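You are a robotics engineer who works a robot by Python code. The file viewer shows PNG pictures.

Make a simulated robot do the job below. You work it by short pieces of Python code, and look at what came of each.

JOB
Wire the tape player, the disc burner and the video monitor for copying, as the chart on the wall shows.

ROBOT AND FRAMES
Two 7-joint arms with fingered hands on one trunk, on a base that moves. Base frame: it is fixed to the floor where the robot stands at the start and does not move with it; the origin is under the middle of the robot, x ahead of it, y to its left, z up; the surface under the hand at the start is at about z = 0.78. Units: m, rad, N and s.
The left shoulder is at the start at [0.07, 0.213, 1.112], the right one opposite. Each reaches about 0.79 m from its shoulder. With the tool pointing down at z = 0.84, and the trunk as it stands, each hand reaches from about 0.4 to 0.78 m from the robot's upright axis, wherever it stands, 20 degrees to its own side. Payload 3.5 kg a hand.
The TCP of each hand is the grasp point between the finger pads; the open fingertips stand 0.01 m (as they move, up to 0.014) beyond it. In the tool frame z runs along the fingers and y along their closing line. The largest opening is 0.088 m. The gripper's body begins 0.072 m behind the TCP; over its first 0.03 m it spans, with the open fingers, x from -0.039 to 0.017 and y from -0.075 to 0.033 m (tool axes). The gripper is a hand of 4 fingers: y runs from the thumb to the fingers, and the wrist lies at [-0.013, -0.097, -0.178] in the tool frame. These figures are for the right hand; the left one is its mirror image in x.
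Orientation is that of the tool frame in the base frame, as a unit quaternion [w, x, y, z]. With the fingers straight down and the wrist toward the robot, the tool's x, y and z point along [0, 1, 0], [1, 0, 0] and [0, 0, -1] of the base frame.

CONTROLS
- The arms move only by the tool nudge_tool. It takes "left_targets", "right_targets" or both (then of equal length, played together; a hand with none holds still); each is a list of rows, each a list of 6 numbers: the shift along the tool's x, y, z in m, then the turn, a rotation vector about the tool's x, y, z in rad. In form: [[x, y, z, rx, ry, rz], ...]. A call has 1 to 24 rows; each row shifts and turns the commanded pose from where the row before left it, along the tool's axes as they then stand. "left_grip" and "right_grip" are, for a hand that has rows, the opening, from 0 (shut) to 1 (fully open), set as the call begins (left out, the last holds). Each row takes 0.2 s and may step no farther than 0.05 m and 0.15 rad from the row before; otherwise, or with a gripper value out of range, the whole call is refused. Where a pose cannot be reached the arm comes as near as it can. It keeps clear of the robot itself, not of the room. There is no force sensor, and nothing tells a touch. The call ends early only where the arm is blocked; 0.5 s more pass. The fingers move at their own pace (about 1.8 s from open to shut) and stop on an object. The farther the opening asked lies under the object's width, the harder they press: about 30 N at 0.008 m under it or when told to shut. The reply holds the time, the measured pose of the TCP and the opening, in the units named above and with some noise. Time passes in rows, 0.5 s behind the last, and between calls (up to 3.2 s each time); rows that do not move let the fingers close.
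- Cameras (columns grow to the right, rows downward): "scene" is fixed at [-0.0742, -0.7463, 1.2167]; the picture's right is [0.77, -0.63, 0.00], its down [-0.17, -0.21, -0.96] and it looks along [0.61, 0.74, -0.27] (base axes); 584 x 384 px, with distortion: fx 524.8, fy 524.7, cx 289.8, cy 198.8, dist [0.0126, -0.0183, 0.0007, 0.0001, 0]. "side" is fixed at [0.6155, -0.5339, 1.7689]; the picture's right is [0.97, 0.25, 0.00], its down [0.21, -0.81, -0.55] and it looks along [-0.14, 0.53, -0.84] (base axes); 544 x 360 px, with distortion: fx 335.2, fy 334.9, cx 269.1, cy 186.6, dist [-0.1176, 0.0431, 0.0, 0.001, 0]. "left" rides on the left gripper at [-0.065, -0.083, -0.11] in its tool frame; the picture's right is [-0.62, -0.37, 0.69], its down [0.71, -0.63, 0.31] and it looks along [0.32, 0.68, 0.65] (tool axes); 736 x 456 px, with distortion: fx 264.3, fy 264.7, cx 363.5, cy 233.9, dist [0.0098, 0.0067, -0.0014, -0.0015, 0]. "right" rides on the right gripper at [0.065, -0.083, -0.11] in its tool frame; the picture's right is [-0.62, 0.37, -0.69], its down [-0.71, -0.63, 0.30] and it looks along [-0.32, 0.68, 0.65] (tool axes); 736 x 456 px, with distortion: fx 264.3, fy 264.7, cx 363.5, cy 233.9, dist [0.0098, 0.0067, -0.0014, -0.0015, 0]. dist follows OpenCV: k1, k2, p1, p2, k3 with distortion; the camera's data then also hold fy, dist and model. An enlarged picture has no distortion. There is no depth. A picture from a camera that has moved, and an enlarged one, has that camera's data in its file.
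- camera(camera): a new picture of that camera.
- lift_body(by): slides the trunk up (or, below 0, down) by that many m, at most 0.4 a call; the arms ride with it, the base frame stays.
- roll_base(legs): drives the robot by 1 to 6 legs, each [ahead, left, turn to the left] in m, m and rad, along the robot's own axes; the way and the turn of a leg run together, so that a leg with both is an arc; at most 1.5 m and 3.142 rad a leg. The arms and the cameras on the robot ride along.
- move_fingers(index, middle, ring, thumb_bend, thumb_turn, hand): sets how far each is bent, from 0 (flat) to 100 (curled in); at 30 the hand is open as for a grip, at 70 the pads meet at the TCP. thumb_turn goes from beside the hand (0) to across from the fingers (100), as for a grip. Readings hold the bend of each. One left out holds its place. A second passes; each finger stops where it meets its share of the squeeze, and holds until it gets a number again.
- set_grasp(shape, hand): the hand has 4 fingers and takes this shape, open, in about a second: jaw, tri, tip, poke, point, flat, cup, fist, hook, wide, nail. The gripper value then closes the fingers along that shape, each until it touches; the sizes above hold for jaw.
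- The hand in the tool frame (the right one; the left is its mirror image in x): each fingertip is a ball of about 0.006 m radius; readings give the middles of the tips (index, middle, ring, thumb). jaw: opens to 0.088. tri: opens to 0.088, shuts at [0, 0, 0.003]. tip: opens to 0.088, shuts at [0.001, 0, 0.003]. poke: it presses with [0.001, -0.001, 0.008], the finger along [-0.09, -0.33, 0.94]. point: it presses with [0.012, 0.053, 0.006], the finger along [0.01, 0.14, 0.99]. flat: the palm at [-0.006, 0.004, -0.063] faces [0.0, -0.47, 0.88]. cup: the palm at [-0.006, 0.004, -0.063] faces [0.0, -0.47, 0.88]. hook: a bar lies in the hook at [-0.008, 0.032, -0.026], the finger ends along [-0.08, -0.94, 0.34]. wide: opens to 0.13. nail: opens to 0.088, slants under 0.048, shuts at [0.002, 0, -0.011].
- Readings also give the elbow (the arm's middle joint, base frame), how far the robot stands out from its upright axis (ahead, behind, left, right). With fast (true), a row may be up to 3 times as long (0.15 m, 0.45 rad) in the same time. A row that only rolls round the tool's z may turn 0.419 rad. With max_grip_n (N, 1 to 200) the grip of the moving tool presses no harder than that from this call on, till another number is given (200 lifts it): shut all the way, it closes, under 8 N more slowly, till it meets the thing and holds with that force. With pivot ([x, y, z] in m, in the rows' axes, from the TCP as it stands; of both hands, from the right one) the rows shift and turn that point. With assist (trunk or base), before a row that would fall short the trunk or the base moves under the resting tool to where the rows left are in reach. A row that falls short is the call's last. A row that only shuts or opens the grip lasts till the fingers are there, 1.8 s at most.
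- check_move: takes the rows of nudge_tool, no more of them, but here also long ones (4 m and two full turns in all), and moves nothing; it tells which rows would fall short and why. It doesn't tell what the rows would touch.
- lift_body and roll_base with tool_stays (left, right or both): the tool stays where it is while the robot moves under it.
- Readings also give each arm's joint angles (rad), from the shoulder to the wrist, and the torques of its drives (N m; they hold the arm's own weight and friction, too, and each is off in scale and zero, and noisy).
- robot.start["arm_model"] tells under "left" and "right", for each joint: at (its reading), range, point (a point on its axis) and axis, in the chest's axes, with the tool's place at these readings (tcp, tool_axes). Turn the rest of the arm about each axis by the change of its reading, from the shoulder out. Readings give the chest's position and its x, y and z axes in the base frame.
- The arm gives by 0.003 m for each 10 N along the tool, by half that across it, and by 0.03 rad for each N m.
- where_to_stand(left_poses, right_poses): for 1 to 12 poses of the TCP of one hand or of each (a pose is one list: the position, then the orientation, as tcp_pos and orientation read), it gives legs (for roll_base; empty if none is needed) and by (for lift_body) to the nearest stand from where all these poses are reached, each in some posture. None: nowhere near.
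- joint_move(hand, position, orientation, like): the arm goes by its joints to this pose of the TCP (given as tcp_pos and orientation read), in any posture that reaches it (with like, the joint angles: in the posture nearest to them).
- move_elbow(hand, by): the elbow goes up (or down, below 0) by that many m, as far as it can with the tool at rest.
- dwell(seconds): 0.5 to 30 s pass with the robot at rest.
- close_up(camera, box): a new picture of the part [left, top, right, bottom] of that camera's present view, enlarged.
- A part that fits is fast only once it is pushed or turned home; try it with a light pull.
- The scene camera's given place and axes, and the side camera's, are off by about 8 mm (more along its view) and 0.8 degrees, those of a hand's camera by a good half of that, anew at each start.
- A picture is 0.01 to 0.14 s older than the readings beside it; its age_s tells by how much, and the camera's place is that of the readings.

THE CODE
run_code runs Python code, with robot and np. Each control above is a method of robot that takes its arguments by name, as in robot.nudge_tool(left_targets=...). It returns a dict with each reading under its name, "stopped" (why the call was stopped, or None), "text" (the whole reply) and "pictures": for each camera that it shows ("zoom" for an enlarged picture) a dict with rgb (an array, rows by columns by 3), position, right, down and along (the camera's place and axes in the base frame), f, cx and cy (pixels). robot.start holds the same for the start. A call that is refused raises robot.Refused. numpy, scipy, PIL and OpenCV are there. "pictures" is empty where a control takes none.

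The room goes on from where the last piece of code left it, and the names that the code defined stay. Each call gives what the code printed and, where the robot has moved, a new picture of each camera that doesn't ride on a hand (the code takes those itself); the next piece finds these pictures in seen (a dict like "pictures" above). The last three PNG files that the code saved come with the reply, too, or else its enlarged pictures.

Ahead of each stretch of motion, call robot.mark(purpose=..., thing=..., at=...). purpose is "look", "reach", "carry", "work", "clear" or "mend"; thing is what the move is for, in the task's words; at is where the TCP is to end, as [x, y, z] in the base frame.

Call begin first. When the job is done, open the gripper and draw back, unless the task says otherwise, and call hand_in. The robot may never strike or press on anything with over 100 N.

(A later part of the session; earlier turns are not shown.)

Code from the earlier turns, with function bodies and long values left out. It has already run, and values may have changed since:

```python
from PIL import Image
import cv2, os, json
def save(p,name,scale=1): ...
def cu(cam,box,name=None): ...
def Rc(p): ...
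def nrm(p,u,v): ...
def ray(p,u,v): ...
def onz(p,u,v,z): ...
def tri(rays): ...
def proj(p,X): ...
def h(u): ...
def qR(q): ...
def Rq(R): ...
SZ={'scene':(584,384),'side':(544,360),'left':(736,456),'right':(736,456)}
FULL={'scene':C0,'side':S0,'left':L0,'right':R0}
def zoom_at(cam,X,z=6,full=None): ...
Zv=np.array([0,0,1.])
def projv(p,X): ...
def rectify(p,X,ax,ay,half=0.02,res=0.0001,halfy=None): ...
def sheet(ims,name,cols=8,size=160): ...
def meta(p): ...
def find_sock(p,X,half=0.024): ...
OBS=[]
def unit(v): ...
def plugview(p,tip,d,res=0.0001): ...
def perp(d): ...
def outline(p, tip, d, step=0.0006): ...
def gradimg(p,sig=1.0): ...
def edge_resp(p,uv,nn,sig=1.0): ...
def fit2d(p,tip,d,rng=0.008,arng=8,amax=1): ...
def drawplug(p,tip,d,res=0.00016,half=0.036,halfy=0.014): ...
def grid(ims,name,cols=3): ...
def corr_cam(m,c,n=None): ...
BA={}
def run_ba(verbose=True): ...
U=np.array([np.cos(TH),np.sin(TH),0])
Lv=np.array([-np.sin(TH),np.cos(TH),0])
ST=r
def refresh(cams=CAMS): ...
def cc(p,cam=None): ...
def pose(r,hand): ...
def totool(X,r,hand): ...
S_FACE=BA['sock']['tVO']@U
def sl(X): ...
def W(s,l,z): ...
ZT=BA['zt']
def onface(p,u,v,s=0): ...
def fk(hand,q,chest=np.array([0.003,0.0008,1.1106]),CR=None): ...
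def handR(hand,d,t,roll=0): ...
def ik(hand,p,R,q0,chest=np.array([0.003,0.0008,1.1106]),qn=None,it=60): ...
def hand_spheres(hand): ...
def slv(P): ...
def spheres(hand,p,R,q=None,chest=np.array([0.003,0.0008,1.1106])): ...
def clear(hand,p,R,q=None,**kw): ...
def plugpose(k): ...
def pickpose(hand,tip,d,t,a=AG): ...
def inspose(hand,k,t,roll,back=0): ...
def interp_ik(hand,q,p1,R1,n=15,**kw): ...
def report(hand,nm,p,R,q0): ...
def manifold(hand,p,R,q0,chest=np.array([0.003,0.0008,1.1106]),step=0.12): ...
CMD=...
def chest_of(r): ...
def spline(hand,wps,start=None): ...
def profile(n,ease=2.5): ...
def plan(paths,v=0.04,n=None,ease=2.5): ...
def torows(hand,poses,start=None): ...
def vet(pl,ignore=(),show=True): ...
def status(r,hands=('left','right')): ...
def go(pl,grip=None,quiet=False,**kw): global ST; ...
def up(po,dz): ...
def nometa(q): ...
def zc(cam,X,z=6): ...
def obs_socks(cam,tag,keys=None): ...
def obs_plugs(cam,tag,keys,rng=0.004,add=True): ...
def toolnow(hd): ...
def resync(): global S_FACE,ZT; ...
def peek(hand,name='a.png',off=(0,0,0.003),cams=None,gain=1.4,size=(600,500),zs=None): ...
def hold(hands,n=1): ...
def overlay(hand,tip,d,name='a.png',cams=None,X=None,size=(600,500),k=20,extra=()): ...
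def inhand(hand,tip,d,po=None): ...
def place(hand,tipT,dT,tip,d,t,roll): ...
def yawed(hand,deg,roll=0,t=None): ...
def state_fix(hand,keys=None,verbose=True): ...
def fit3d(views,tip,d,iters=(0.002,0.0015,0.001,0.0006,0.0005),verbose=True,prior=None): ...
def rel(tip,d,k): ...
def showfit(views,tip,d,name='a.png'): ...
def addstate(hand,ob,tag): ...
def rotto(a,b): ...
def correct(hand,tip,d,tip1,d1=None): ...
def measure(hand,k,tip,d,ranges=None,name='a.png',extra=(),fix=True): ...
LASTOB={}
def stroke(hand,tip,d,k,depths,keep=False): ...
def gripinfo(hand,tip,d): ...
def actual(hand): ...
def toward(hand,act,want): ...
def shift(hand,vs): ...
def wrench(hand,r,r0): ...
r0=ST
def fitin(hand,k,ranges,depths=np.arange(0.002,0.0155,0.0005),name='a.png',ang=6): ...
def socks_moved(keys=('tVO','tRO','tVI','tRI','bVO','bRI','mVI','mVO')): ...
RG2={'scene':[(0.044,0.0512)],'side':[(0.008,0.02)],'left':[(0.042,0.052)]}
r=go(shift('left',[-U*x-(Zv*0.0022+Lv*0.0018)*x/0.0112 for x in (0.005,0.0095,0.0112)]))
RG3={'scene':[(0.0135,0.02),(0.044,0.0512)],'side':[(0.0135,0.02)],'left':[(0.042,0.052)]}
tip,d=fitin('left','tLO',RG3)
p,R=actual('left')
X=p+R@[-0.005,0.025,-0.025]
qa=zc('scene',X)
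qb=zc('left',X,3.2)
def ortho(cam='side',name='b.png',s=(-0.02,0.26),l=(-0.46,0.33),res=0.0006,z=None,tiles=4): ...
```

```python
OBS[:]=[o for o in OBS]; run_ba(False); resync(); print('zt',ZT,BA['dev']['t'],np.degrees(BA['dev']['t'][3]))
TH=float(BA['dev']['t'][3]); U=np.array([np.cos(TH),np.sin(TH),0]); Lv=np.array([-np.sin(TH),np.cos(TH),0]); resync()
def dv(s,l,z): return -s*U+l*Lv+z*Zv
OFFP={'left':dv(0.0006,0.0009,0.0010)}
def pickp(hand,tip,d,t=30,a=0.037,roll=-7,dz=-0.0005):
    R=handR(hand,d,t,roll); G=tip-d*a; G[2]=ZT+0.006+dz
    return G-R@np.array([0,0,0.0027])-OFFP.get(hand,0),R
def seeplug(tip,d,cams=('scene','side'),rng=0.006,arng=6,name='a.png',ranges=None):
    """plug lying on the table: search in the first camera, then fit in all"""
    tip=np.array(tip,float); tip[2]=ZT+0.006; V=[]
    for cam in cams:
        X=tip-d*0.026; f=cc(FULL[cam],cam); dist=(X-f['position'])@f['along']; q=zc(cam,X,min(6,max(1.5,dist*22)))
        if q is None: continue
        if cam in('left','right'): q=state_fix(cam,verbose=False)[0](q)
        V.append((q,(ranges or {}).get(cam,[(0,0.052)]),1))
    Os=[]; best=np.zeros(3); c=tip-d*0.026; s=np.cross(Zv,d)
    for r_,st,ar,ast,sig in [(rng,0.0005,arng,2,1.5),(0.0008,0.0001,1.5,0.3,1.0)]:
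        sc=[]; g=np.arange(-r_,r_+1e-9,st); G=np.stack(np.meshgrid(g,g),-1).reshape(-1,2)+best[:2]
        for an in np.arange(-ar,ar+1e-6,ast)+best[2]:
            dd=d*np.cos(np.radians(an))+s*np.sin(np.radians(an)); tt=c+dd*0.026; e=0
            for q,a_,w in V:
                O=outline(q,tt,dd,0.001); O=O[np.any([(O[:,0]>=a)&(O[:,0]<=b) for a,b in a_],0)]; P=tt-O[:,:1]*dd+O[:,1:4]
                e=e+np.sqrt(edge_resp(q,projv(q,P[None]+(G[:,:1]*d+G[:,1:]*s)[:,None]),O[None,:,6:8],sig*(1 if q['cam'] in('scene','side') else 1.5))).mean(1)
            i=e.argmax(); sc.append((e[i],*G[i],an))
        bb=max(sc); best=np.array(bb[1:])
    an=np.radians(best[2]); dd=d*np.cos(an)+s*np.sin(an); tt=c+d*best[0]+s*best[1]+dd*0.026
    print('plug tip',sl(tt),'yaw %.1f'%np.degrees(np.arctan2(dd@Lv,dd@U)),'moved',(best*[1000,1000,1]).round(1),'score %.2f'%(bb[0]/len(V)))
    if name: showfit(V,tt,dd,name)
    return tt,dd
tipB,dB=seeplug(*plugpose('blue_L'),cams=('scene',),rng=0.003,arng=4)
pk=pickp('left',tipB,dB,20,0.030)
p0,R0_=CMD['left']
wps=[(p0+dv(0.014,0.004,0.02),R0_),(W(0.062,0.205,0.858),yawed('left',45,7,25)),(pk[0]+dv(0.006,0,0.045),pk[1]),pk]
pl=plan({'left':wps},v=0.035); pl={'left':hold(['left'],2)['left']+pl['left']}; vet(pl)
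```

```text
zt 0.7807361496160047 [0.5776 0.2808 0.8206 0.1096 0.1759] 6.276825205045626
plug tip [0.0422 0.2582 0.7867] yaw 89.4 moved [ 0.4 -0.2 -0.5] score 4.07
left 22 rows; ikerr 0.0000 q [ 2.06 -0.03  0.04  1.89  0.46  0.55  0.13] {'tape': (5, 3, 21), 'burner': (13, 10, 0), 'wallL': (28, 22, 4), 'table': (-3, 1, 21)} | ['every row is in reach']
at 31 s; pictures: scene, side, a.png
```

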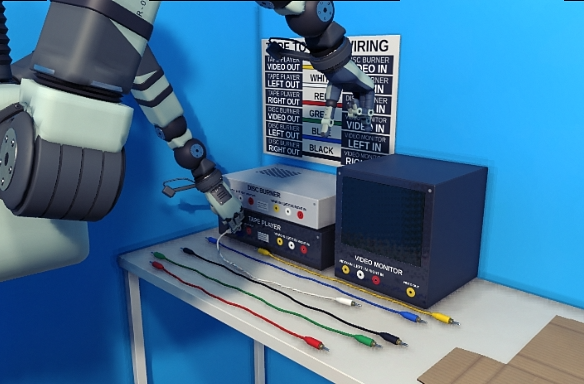

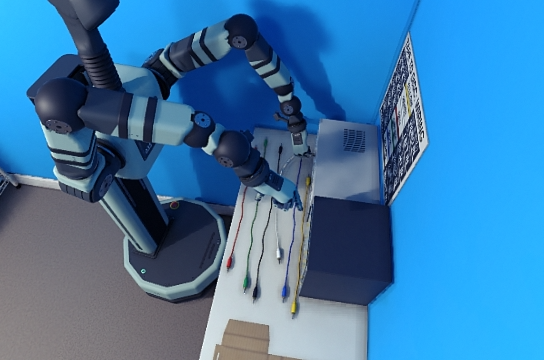

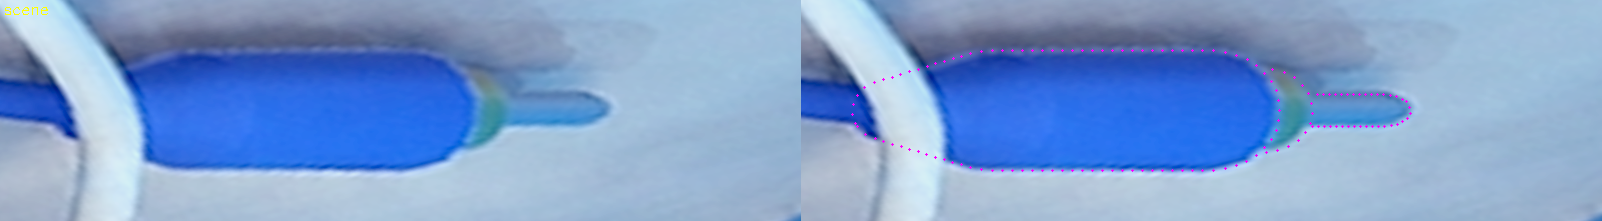

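```python
def mark(purpose,thing,at): robot.mark(purpose=purpose,thing=thing,at=[float(x) for x in at])
mark('clear','white lead in tape player LEFT OUT',wps[0][0])
pl=plan({'left':wps[:1]},v=0.014); r=go({'left':hold(['left'],2)['left']+pl['left']},grip={'left':0.22},quiet=True); print(r['left_finger_gap'])
mark('reach','left plug of the blue lead',pk[0])
r=go(plan({'left':wps[1:]},v=0.038,ease=3.5)); r0=r; refresh()
overlay('left',tipB,dB); gripinfo('left',tipB,dB)
```

```text
NOTE ["left joints allow a turn about the tool's z of: [1.396, -1.396]"]
0.0191
NOTE ["left joints allow a turn about the tool's z of: [4.189, -1.92]"]
left slz [0.044  0.2263 0.7921] dev mm [ 1.7 -0.1  4.3] rot [-0.001 -0.002 -0.   ] gap 0.0193 idx [-0.0004  0.0144  0.003 ] th [ 0.0006 -0.0158  0.0033] 
   q [2.075, -0.014, 0.049, 1.908, 0.471, 0.56, 0.122] elbow [0.245 0.17  1.226] tq [11.69, 0.4, -1.51, -0.32, 0.01, -0.22, -0.03]
clock 37.8 chest [0.0012, -0.0014, 1.1118] stopped None
in hand [28.2556  1.0471 15.8493] [ 0.9406 -0.0013  0.3395]
   index a 31.3 up 2.4 lat -13.3 r 13.5
   thumb a 30.3 up 2.4 lat 16.9 r 17.1
at 38 s; pictures: scene, side, a.png
```

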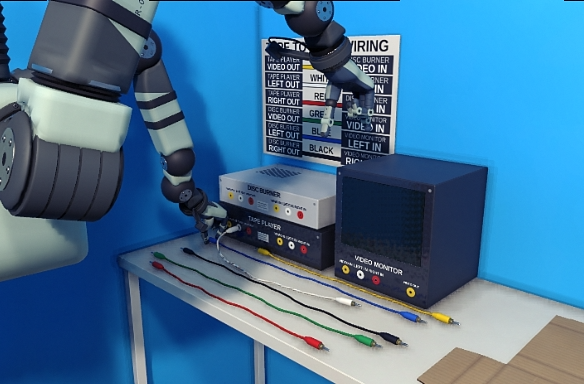

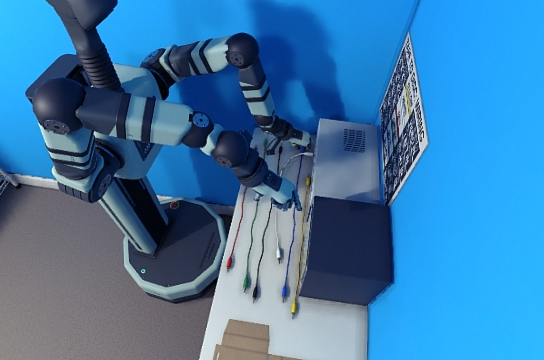

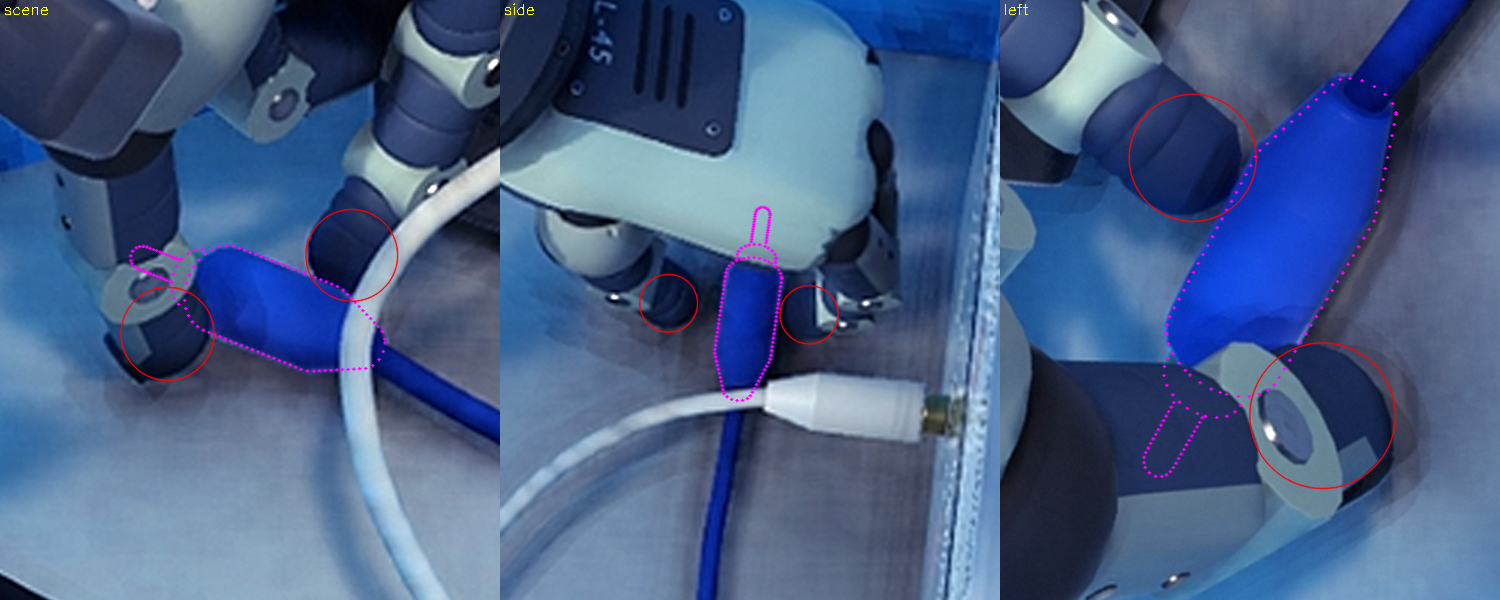

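```python
r=go(hold(['left']),grip={'left':0.0}); refresh()
tB,dB2=measure('left',None,tipB+dv(0.001,0,0),dB,{'scene':[(0.0,0.012),(0.032,0.044)],'side':[(0.03,0.05)],'left':[(0.034,0.052)]}); print(sl(tB),dB2); gripinfo('left',tB,dB2)
```

```text
NOTE ["left joints allow a turn about the tool's z of: [4.189, -1.92]"]
left slz [0.0428 0.2268 0.7873] dev mm [ 0.6  0.4 -0.5] rot [ 0.    -0.003 -0.   ] gap 0.0061 idx [-0.0071 -0.0198 -0.0133] th [ 0.0045  0.0111 -0.0069] 
   q [2.065, -0.014, 0.049, 1.906, 0.476, 0.567, 0.129] elbow [0.24  0.169 1.227] tq [14.63, 0.03, -1.23, -0.45, 0.22, 0.47, -0.04]
clock 39.4 chest [0.0035, 0.0001, 1.1112] stopped None
state fix left ['bVO', 'bLO', 'tRO'] [-0.   0.5 -0.4 -0.2  0.3  0.4] res [ 0.1  0.2  0.1 -0.1 -0.1  0.1]
fit [('scene', 68, 121, 0.13), ('side', 22, 89, 0.19), ('left', 24, 95, 0.11)] sd [0.45 0.17 0.25 0.3  0.18]
[0.0428 0.2559 0.7872] [-0.0353  0.9959 -0.0832]
in hand [25.5245  0.6743 16.2353] [0.9034 0.0523 0.4257]
   index a 43.1 up 12.8 lat 18.2 r 22.3
   thumb a 28.3 up 12.0 lat -11.9 r 16.9
at 40 s; pictures: scene, side, a.png
```

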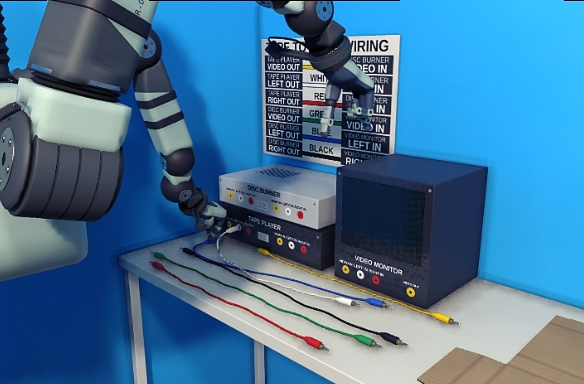

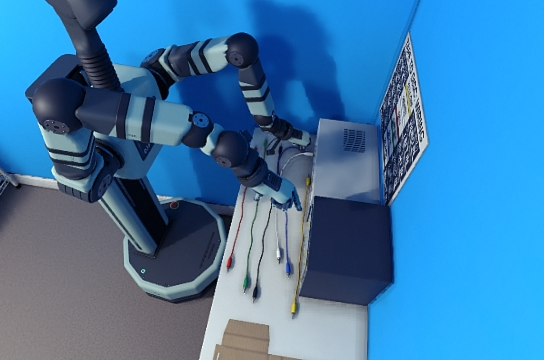

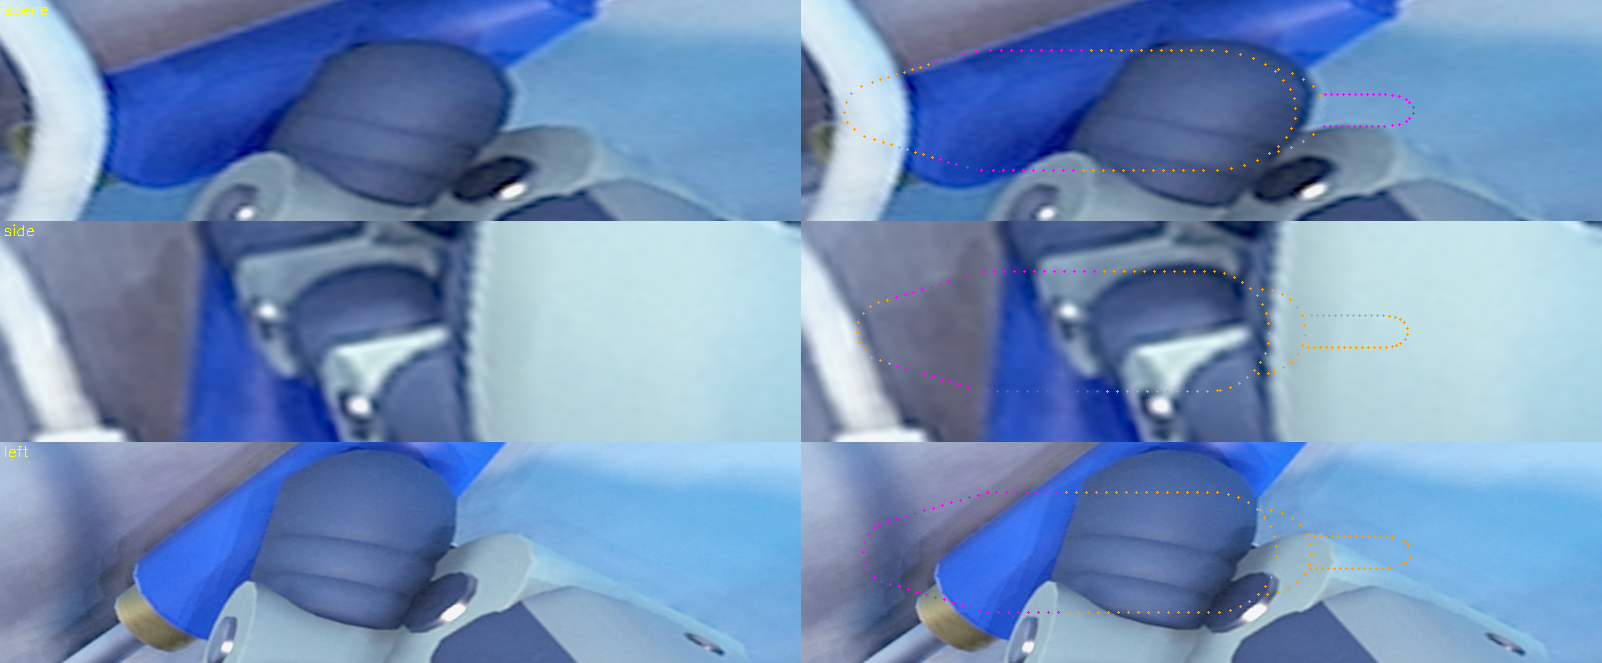

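```python
print(ST['left_bend'],ST['left_fingertips'])
peek('left',size=(700,600))
Image.fromarray(np.vstack([ortho('side',None),ortho('scene',None)])).save('b.png')
save(FULL['left'],'c.png',1.5)
```

```text
[83.0, 97.0, 99.0, 75.0, 100.0] [[-0.0071, -0.0198, -0.0133], [0.0068, -0.0011, -0.0463], [0.0208, -0.0064, -0.0509], [0.0045, 0.0111, -0.0069]]
at 40 s; pictures: a.png, b.png, c.png
```

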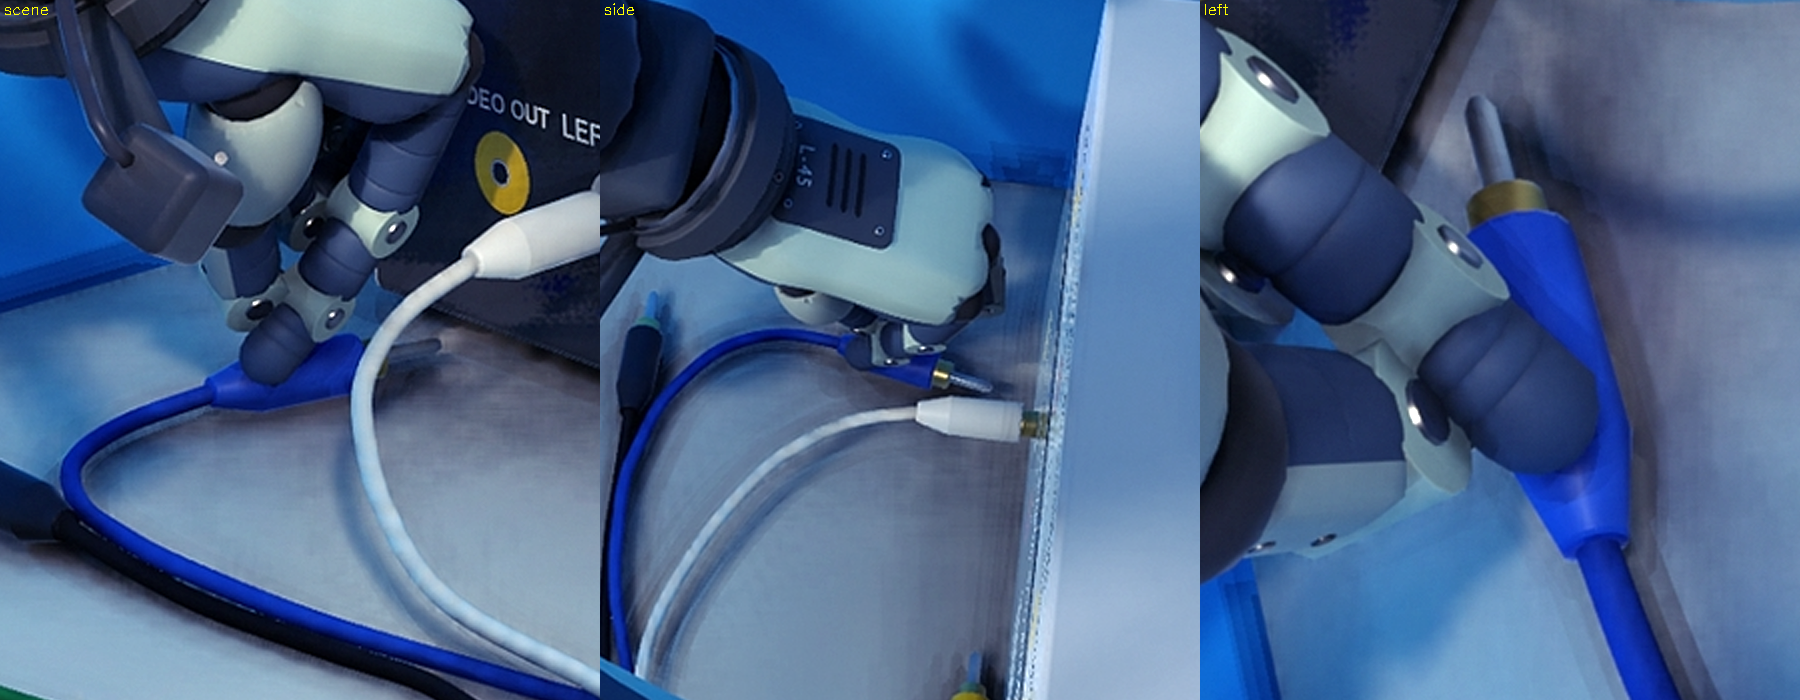

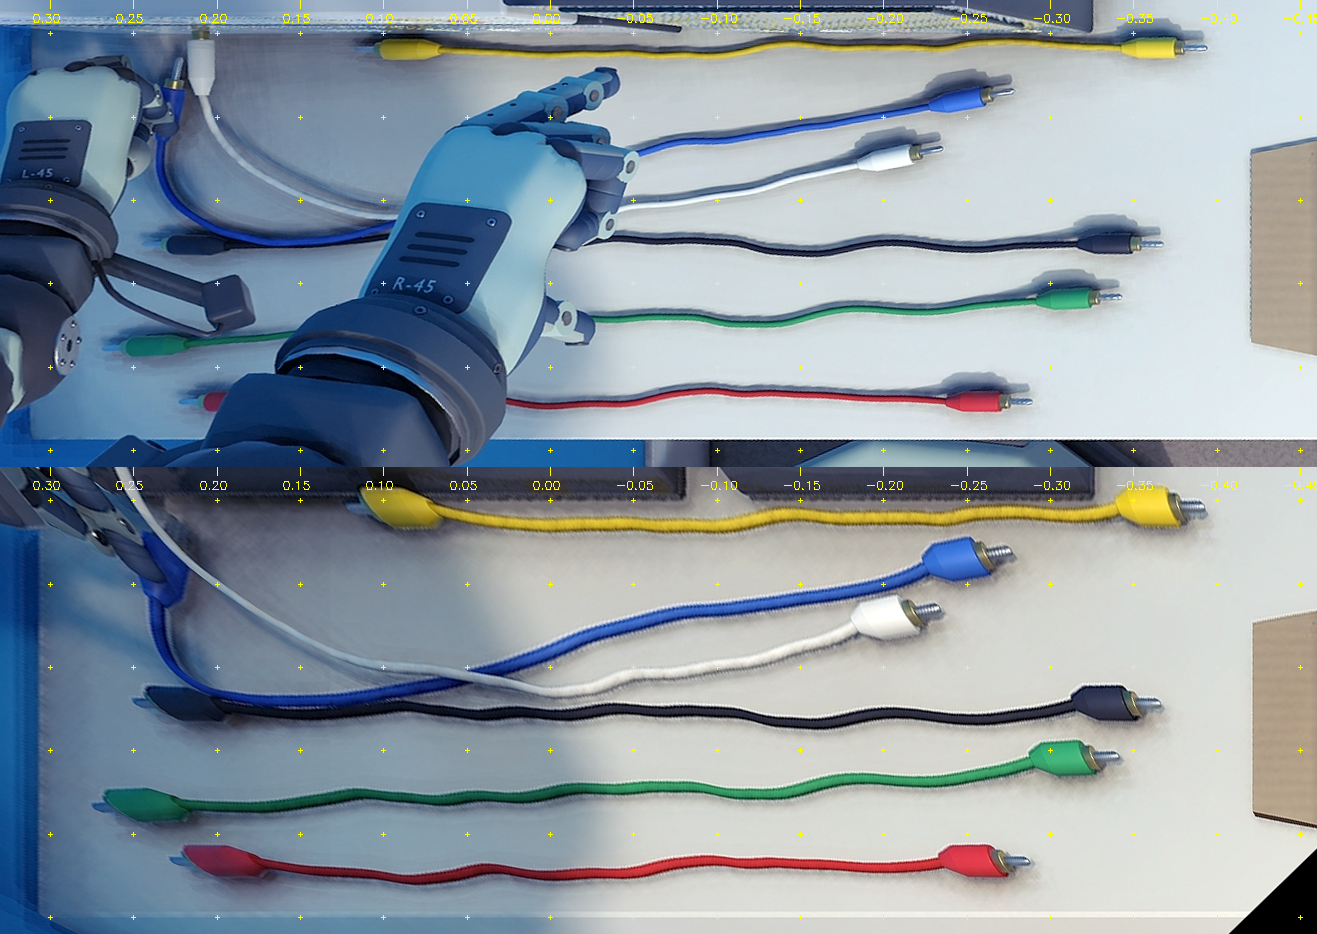

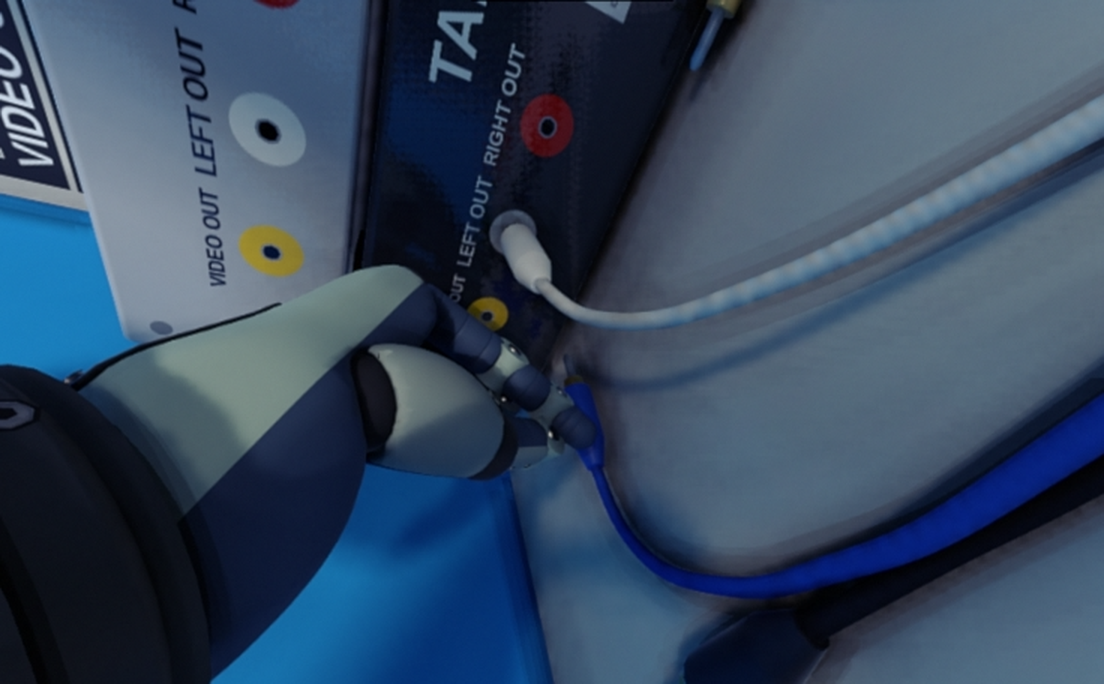

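```python
tipB,dB=seeplug(W(0.0145,0.221,0),unit(U*np.cos(0.17)-Lv*np.sin(0.17)),cams=('scene','side','left'),rng=0.005,arng=8,ranges={'scene':[(0,0.012),(0.042,0.052)],'side':[(0,0.022)],'left':[(0,0.022),(0.046,0.052)]})
Rk=handR('left',Lv,5,10); IDX=np.array([0,0.0215,0.003])
def idxat(s,l,hh,R=Rk): return (W(s,l,ZT+hh)-R@IDX-OFFP['left'],R)
p0,R0_=CMD['left']
wps=[(p0+dv(0.003,0,0.022),R0_),idxat(0.038,0.2105,0.03),idxat(0.038,0.2095,0.0095)]
pl=plan({'left':wps},v=0.022); vet(pl)
```

```text
plug tip [0.0144 0.2199 0.7867] yaw -11.7 moved [ 0.3 -0.2 -2. ] score 3.43
left 10 rows; ikerr 0.0001 q [ 2.17  0.18  0.05  1.81  0.19  0.13 -0.11] {'tape': (6, 3, 0), 'burner': (9, 4, 7), 'wallL': (32, 23, 7), 'table': (3, 1, 0)} | ['every row is in reach']
at 40 s; pictures: scene, side, a.png
```

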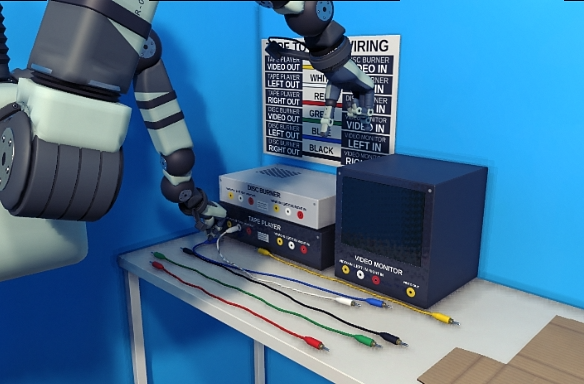

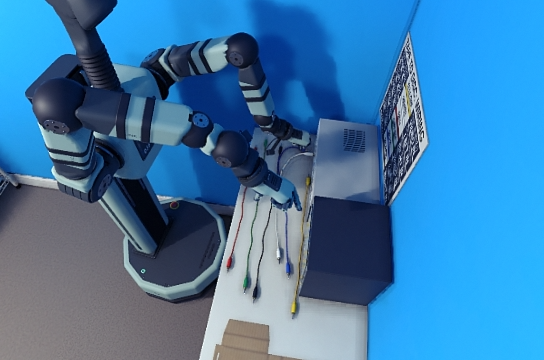

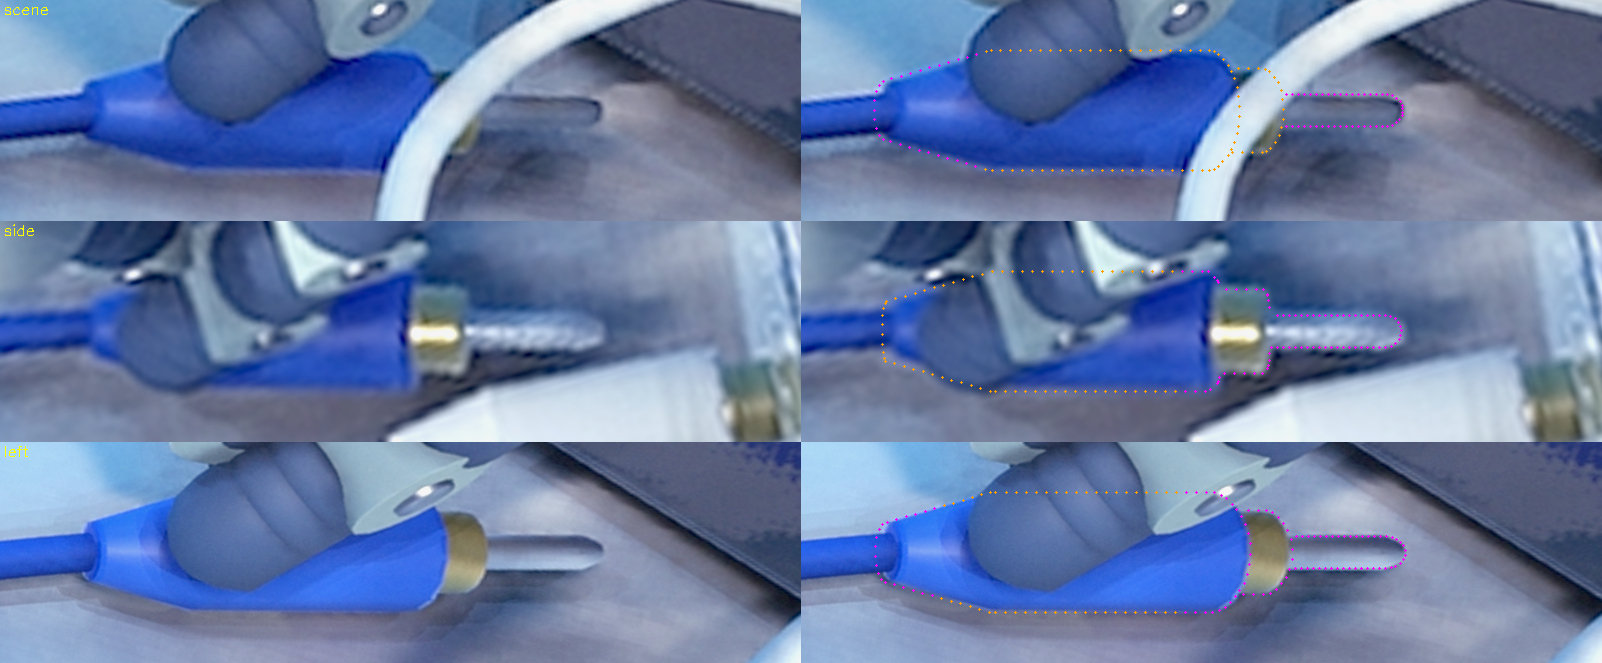

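```python
mark('mend','left plug of the blue lead',wps[-1][0])
def quiet_notes(r): pass
r=go(pl,grip={'left':0.34}); refresh(); print(r['left_bend'])
overlay('left',tipB,dB)
sw=[idxat(0.040,0.232,0.0095,handR('left',Lv,14,10)),idxat(0.046,0.258,0.0100,handR('left',Lv,26,10))]
pl=plan({'left':sw},v=0.018); vet(pl)
```

```text
NOTE ["left joints allow a turn about the tool's z of: [2.443, -2.618]"]
left slz [0.059  0.2098 0.796 ] dev mm [0.9 1.4 0.1] rot [ 0.002 -0.003 -0.003] gap 0.0307 idx [0.0006 0.0221 0.0025] th [ 0.0006 -0.022   0.0034] 
   q [2.183, 0.178, 0.042, 1.836, 0.188, 0.143, -0.105] elbow [0.254 0.228 1.255] tq [14.85, -2.11, -0.36, -1.8, -0.14, 0.33, 0.03]
clock 42.5 chest [0.0032, 0.0002, 1.1113] stopped None
[56.0, 93.0, 95.0, 54.0, 100.0]
left 9 rows; ikerr 0.0001 q [ 2.13 -0.02 -0.01  1.83  0.41  0.17 -0.09] {'tape': (9, 4, 0), 'burner': (11, 14, 0), 'wallL': (35, 23, 0), 'table': (4, 0, 0)} | ['every row is in reach']
at 42 s; pictures: scene, side, a.png
```

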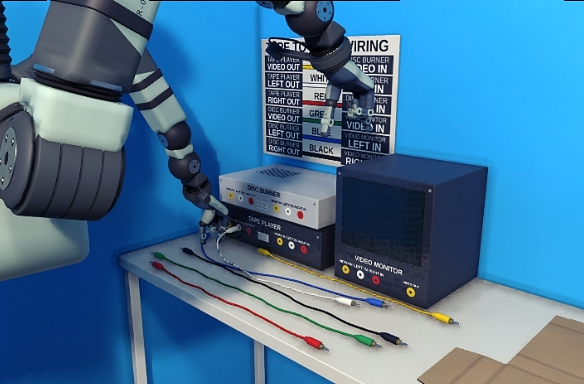

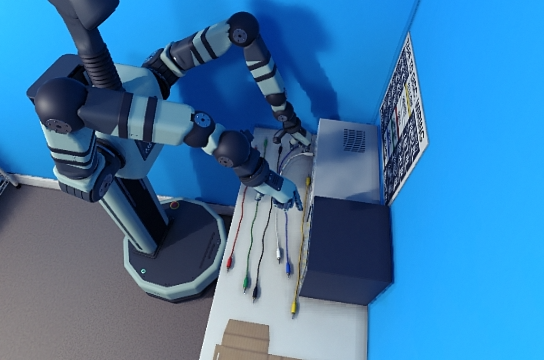

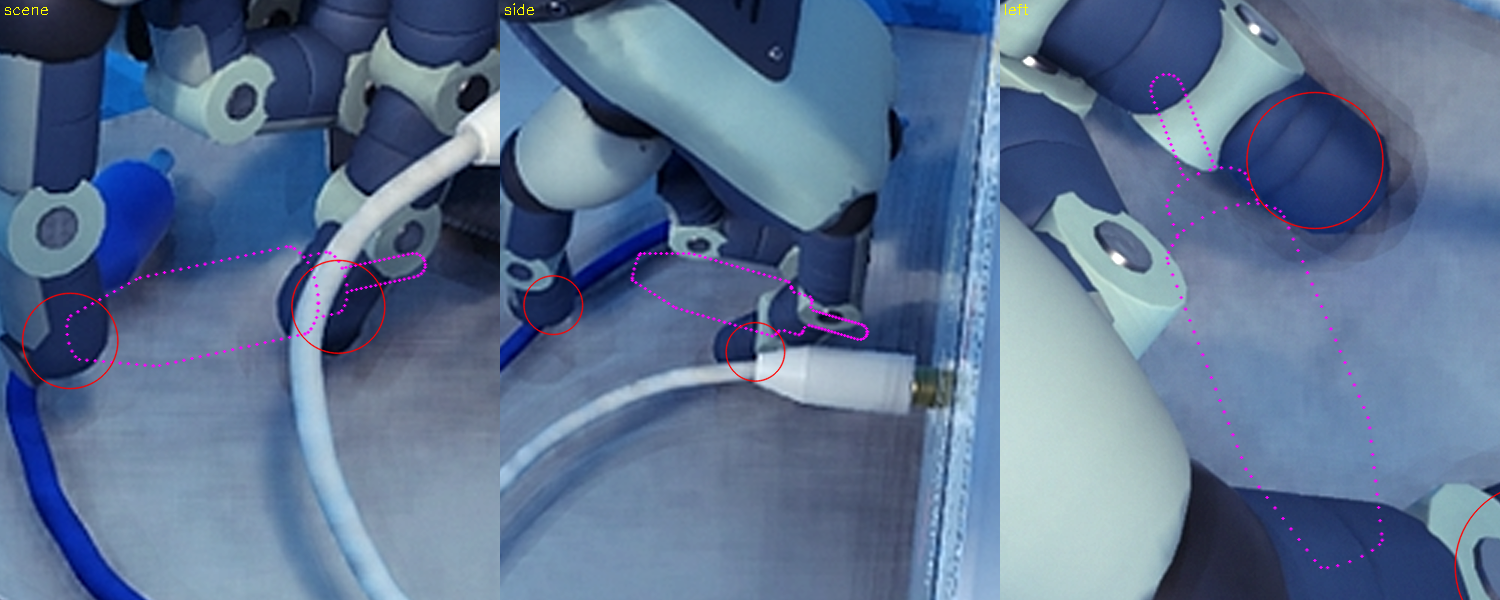

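```python
o1=ortho('scene',None,s=(-0.02,0.2),l=(0.1,0.33),res=0.0004,z=ZT+0.006,tiles=2); o2=ortho('side',None,s=(-0.02,0.2),l=(0.1,0.33),res=0.0004,z=ZT+0.006,tiles=1); o3=ortho('left',None,s=(0.0,0.14),l=(0.15,0.32),res=0.0004,z=ZT+0.006,tiles=1)
grid([(o1,''),(o2,''),(o3,'')],'b.png')
```

```text
at 42 s; pictures: b.png
```

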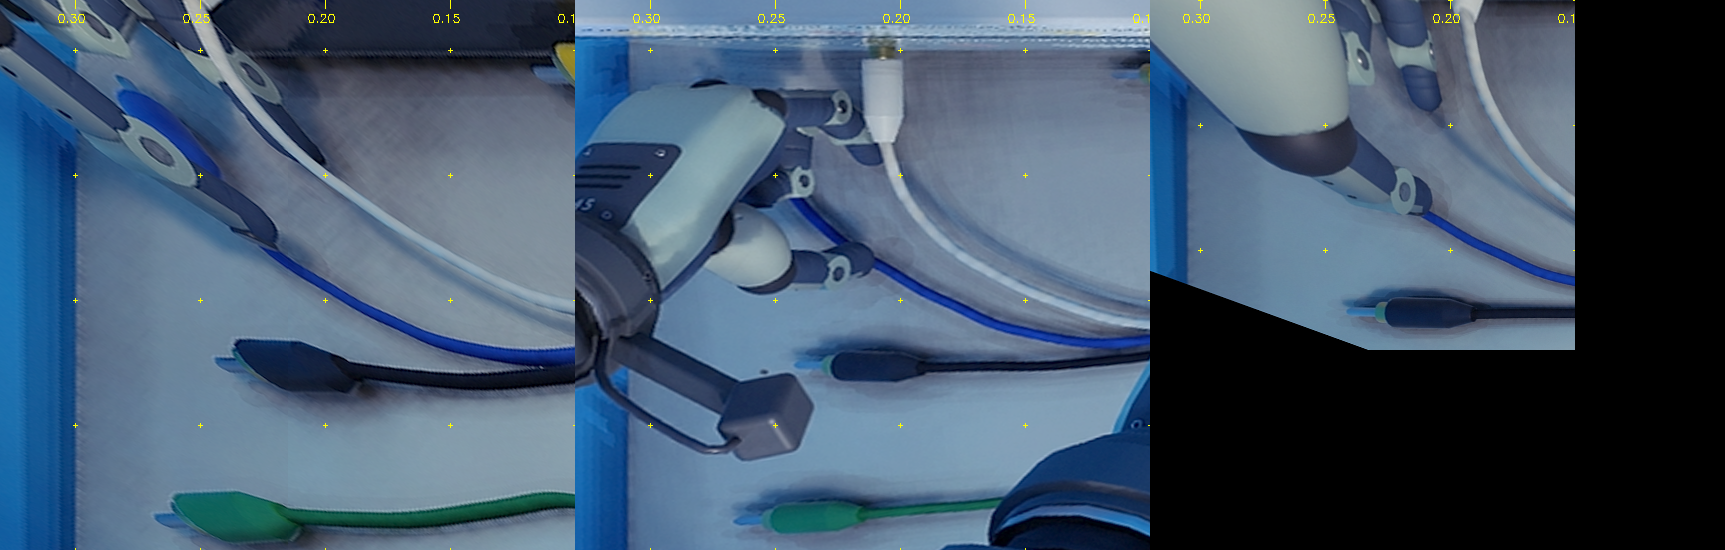

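```python
def dirof(deg): return np.cos(np.radians(deg))*U+np.sin(np.radians(deg))*Lv
tipB,dB=seeplug(W(0.012,0.281,0),dirof(40),cams=('scene',),rng=0.006,arng=12,ranges={'scene':[(0,0.05)]})
for psi,t,ro in [(42,40,3),(48,38,3),(48,42,5)]:
    G=tipB-dB*0.034; R=handR('left',dirof(psi),t,ro); pk=(G+Zv*0.001-R@[0,0,0.0027]-OFFP['left'],R)
    vet(plan({'left':[(CMD['left'][0]+dv(-0.002,0.008,0.02),CMD['left'][1]),up(pk,0.025),pk]},v=0.035))
```

```text
plug tip [0.0116 0.2811 0.7867] yaw 39.2 moved [ 0.4  0.2 -0.8] score 2.63
left 14 rows; ikerr 0.0000 q [ 2.06  0.17 -0.25  1.93 -0.39  0.72 -1.31] {'tape': (8, 4, 0), 'burner': (5, 4, 1), 'wallL': (5, 22, 12), 'table': (0, 0, 13)} | ['every row is in reach']
left 13 rows; ikerr 0.0000 q [ 2.07  0.13 -0.21  1.93 -0.22  0.7  -1.09] {'tape': (7, 3, 3), 'burner': (5, 4, 1), 'wallL': (25, 23, 1), 'table': (0, 0, 12)} | ['every row is in reach']
left 14 rows; ikerr 0.0000 q [ 2.05  0.06 -0.2   1.94 -0.12  0.75 -1.02] {'tape': (7, 3, 3), 'burner': (5, 4, 1), 'wallL': (26, 23, 1), 'table': (0, 0, 13)} | ['every row is in reach']
at 42 s; pictures: scene, side, a.png
```

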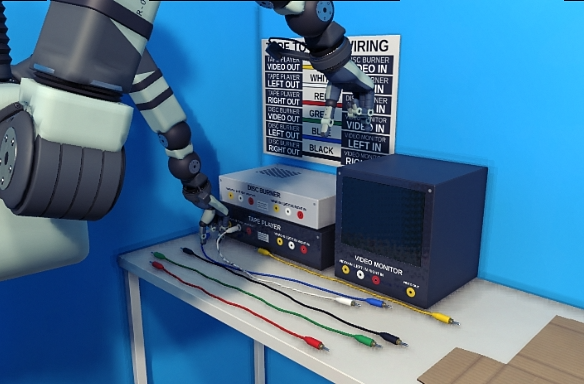

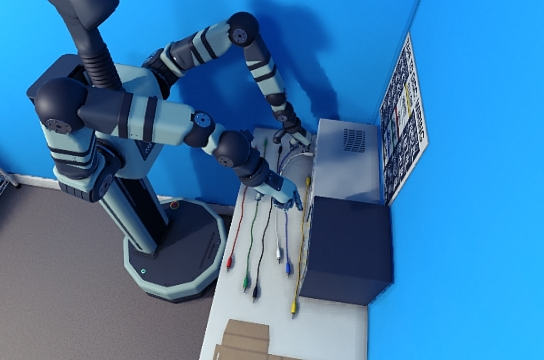

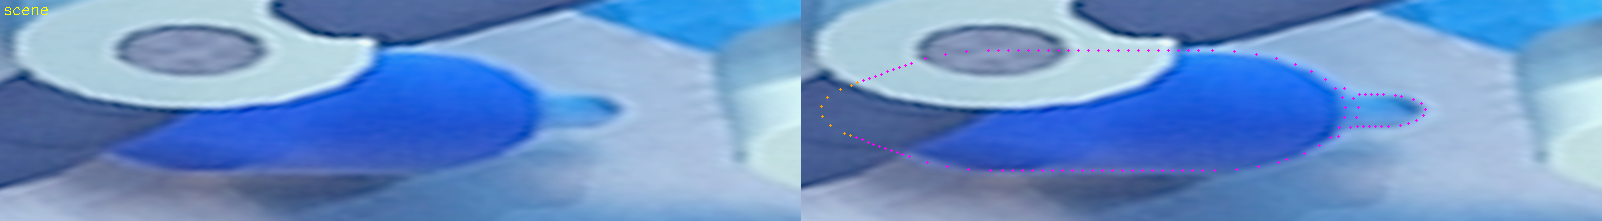

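```python
G=tipB-dB*0.033; R=handR('left',dirof(45),40,3); pk=(G+Zv*0.001-R@[0,0,0.0027]-OFFP['left'],R)
mark('reach','left plug of the blue lead',pk[0])
pl=plan({'left':[(CMD['left'][0]+dv(0.003,0.006,0.02),CMD['left'][1]),up(pk,0.025),pk]},v=0.035,ease=3.5); vet(pl)
r=go(pl,grip={'left':0.25}); refresh(); overlay('left',tipB,dB); gripinfo('left',tipB,dB)
```

```text
left 15 rows; ikerr 0.0001 q [ 2.06  0.14 -0.23  1.93 -0.3   0.74 -1.2 ] {'tape': (10, 4, 0), 'burner': (10, 4, 0), 'wallL': (17, 22, 13), 'table': (0, 0, 14)} | ['every row is in reach']
NOTE ["left joints allow a turn about the tool's z of: [2.443, -0.698]"]
left slz [0.0382 0.2594 0.7888] dev mm [ 0.5  1.3 -0. ] rot [ 0.    -0.001  0.001] gap 0.0205 idx [-0.0004  0.0165  0.0023] th [-0.0008 -0.0186  0.0028] 
   q [2.065, 0.134, -0.241, 1.95, -0.314, 0.75, -1.208] elbow [0.24  0.22  1.226] tq [12.66, -0.94, -1.62, -0.06, -0.34, 0.02, 0.06]
clock 46.0 chest [0.0017, 0.0003, 1.1109] stopped None
in hand [24.7653  4.1576 24.8872] [0.7637 0.1019 0.6375]
   index a 32.4 up 1.2 lat -15.7 r 15.8
   thumb a 35.9 up 0.6 lat 19.2 r 19.2
at 46 s; pictures: scene, side, a.png
```

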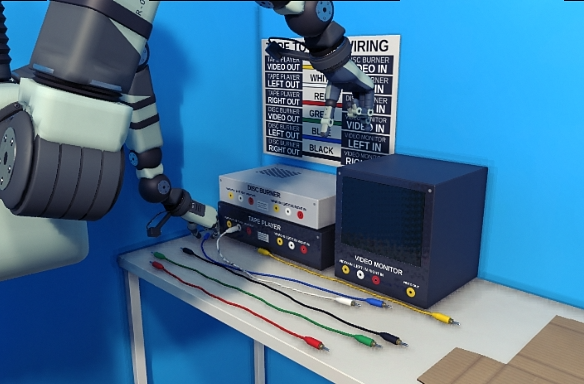

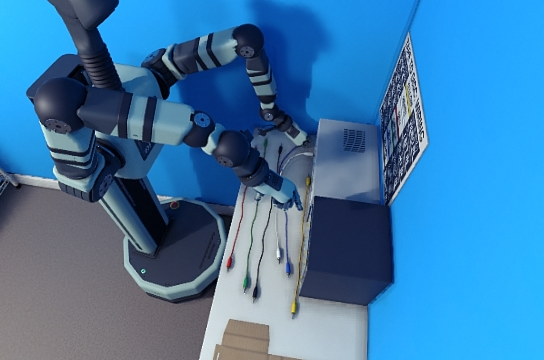

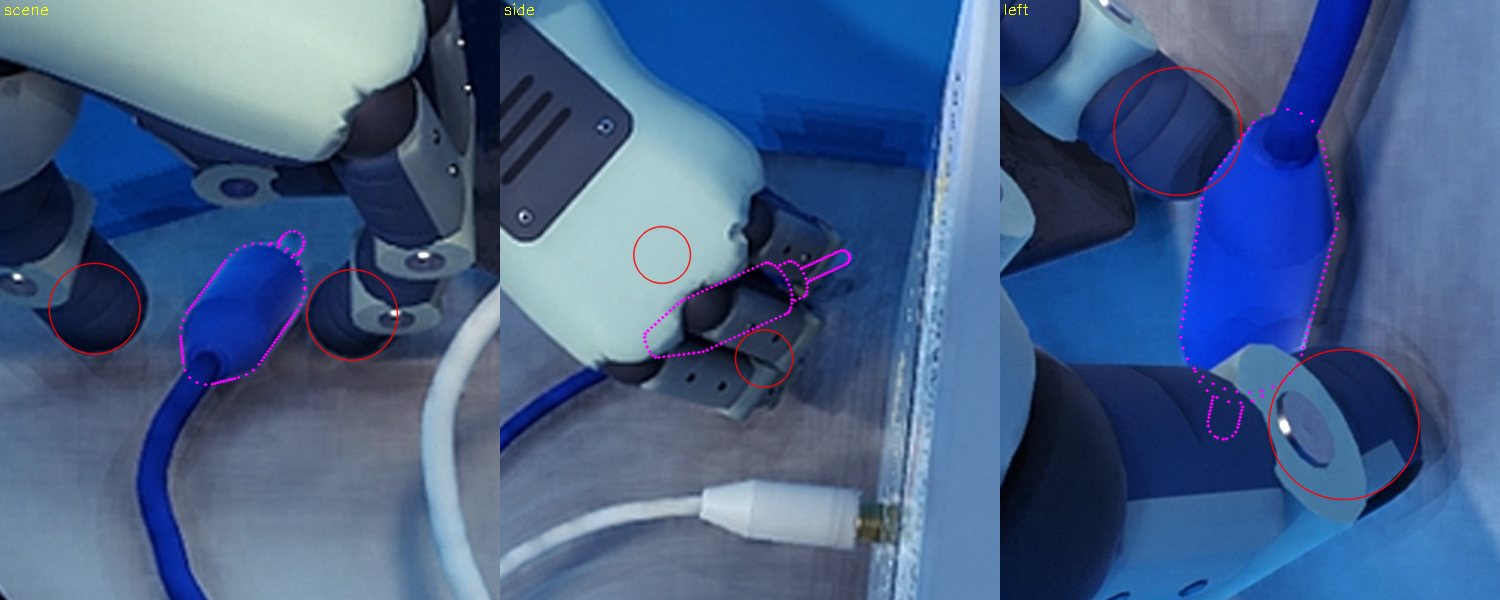

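```python
r=go(hold(['left']),grip={'left':0.0},max_grip_n=6); refresh(); print(r['left_bend'])
tB,dB2=measure('left',None,tipB+0.001*np.cross(Zv,dB),dB,{'scene':[(0.0,0.052)],'side':[],'left':[(0.034,0.052)]}); print(sl(tB),dB2); gripinfo('left',tB,dB2); overlay('left',tB,dB2,'b.png')
```

```text
NOTE ["left joints allow a turn about the tool's z of: [2.443, -0.698]"]
left slz [0.0379 0.2591 0.7898] dev mm [0.2 1.  1. ] rot [ 0.001 -0.004 -0.004] gap 0.0059 idx [-0.0008  0.0114  0.0042] th [-0.0003 -0.0083  0.0026] 
   q [2.066, 0.134, -0.241, 1.948, -0.316, 0.75, -1.208] elbow [0.237 0.22  1.225] tq [12.53, -1.29, -1.98, 0.59, -0.03, -0.22, 0.06]
clock 47.5 chest [0.002, 0.0002, 1.1109] stopped None
[64.0, 96.0, 98.0, 68.0, 100.0]
state fix left ['bLO', 'bRO', 'tRO'] [ 0.3 -0.4 -0.7  0.4  0.7 -0.3] res [ 0.1 -0.1  0.1 -0.1 -0.2  0.1]
fit [('scene', 218, 240, 0.13), ('left', 91, 98, 0.04)] sd [0.06 0.08 0.08 0.05 0.06]
[0.01   0.2821 0.786 ] [ 0.6822  0.7311 -0.009 ]
in hand [25.1999  3.7144 26.818 ] [0.7587 0.0749 0.6471]
   index a 33.8 up 0.3 lat -10.2 r 10.3
   thumb a 35.9 up 1.9 lat 9.4 r 9.5
at 47 s; pictures: scene, side, a.png, b.png
```

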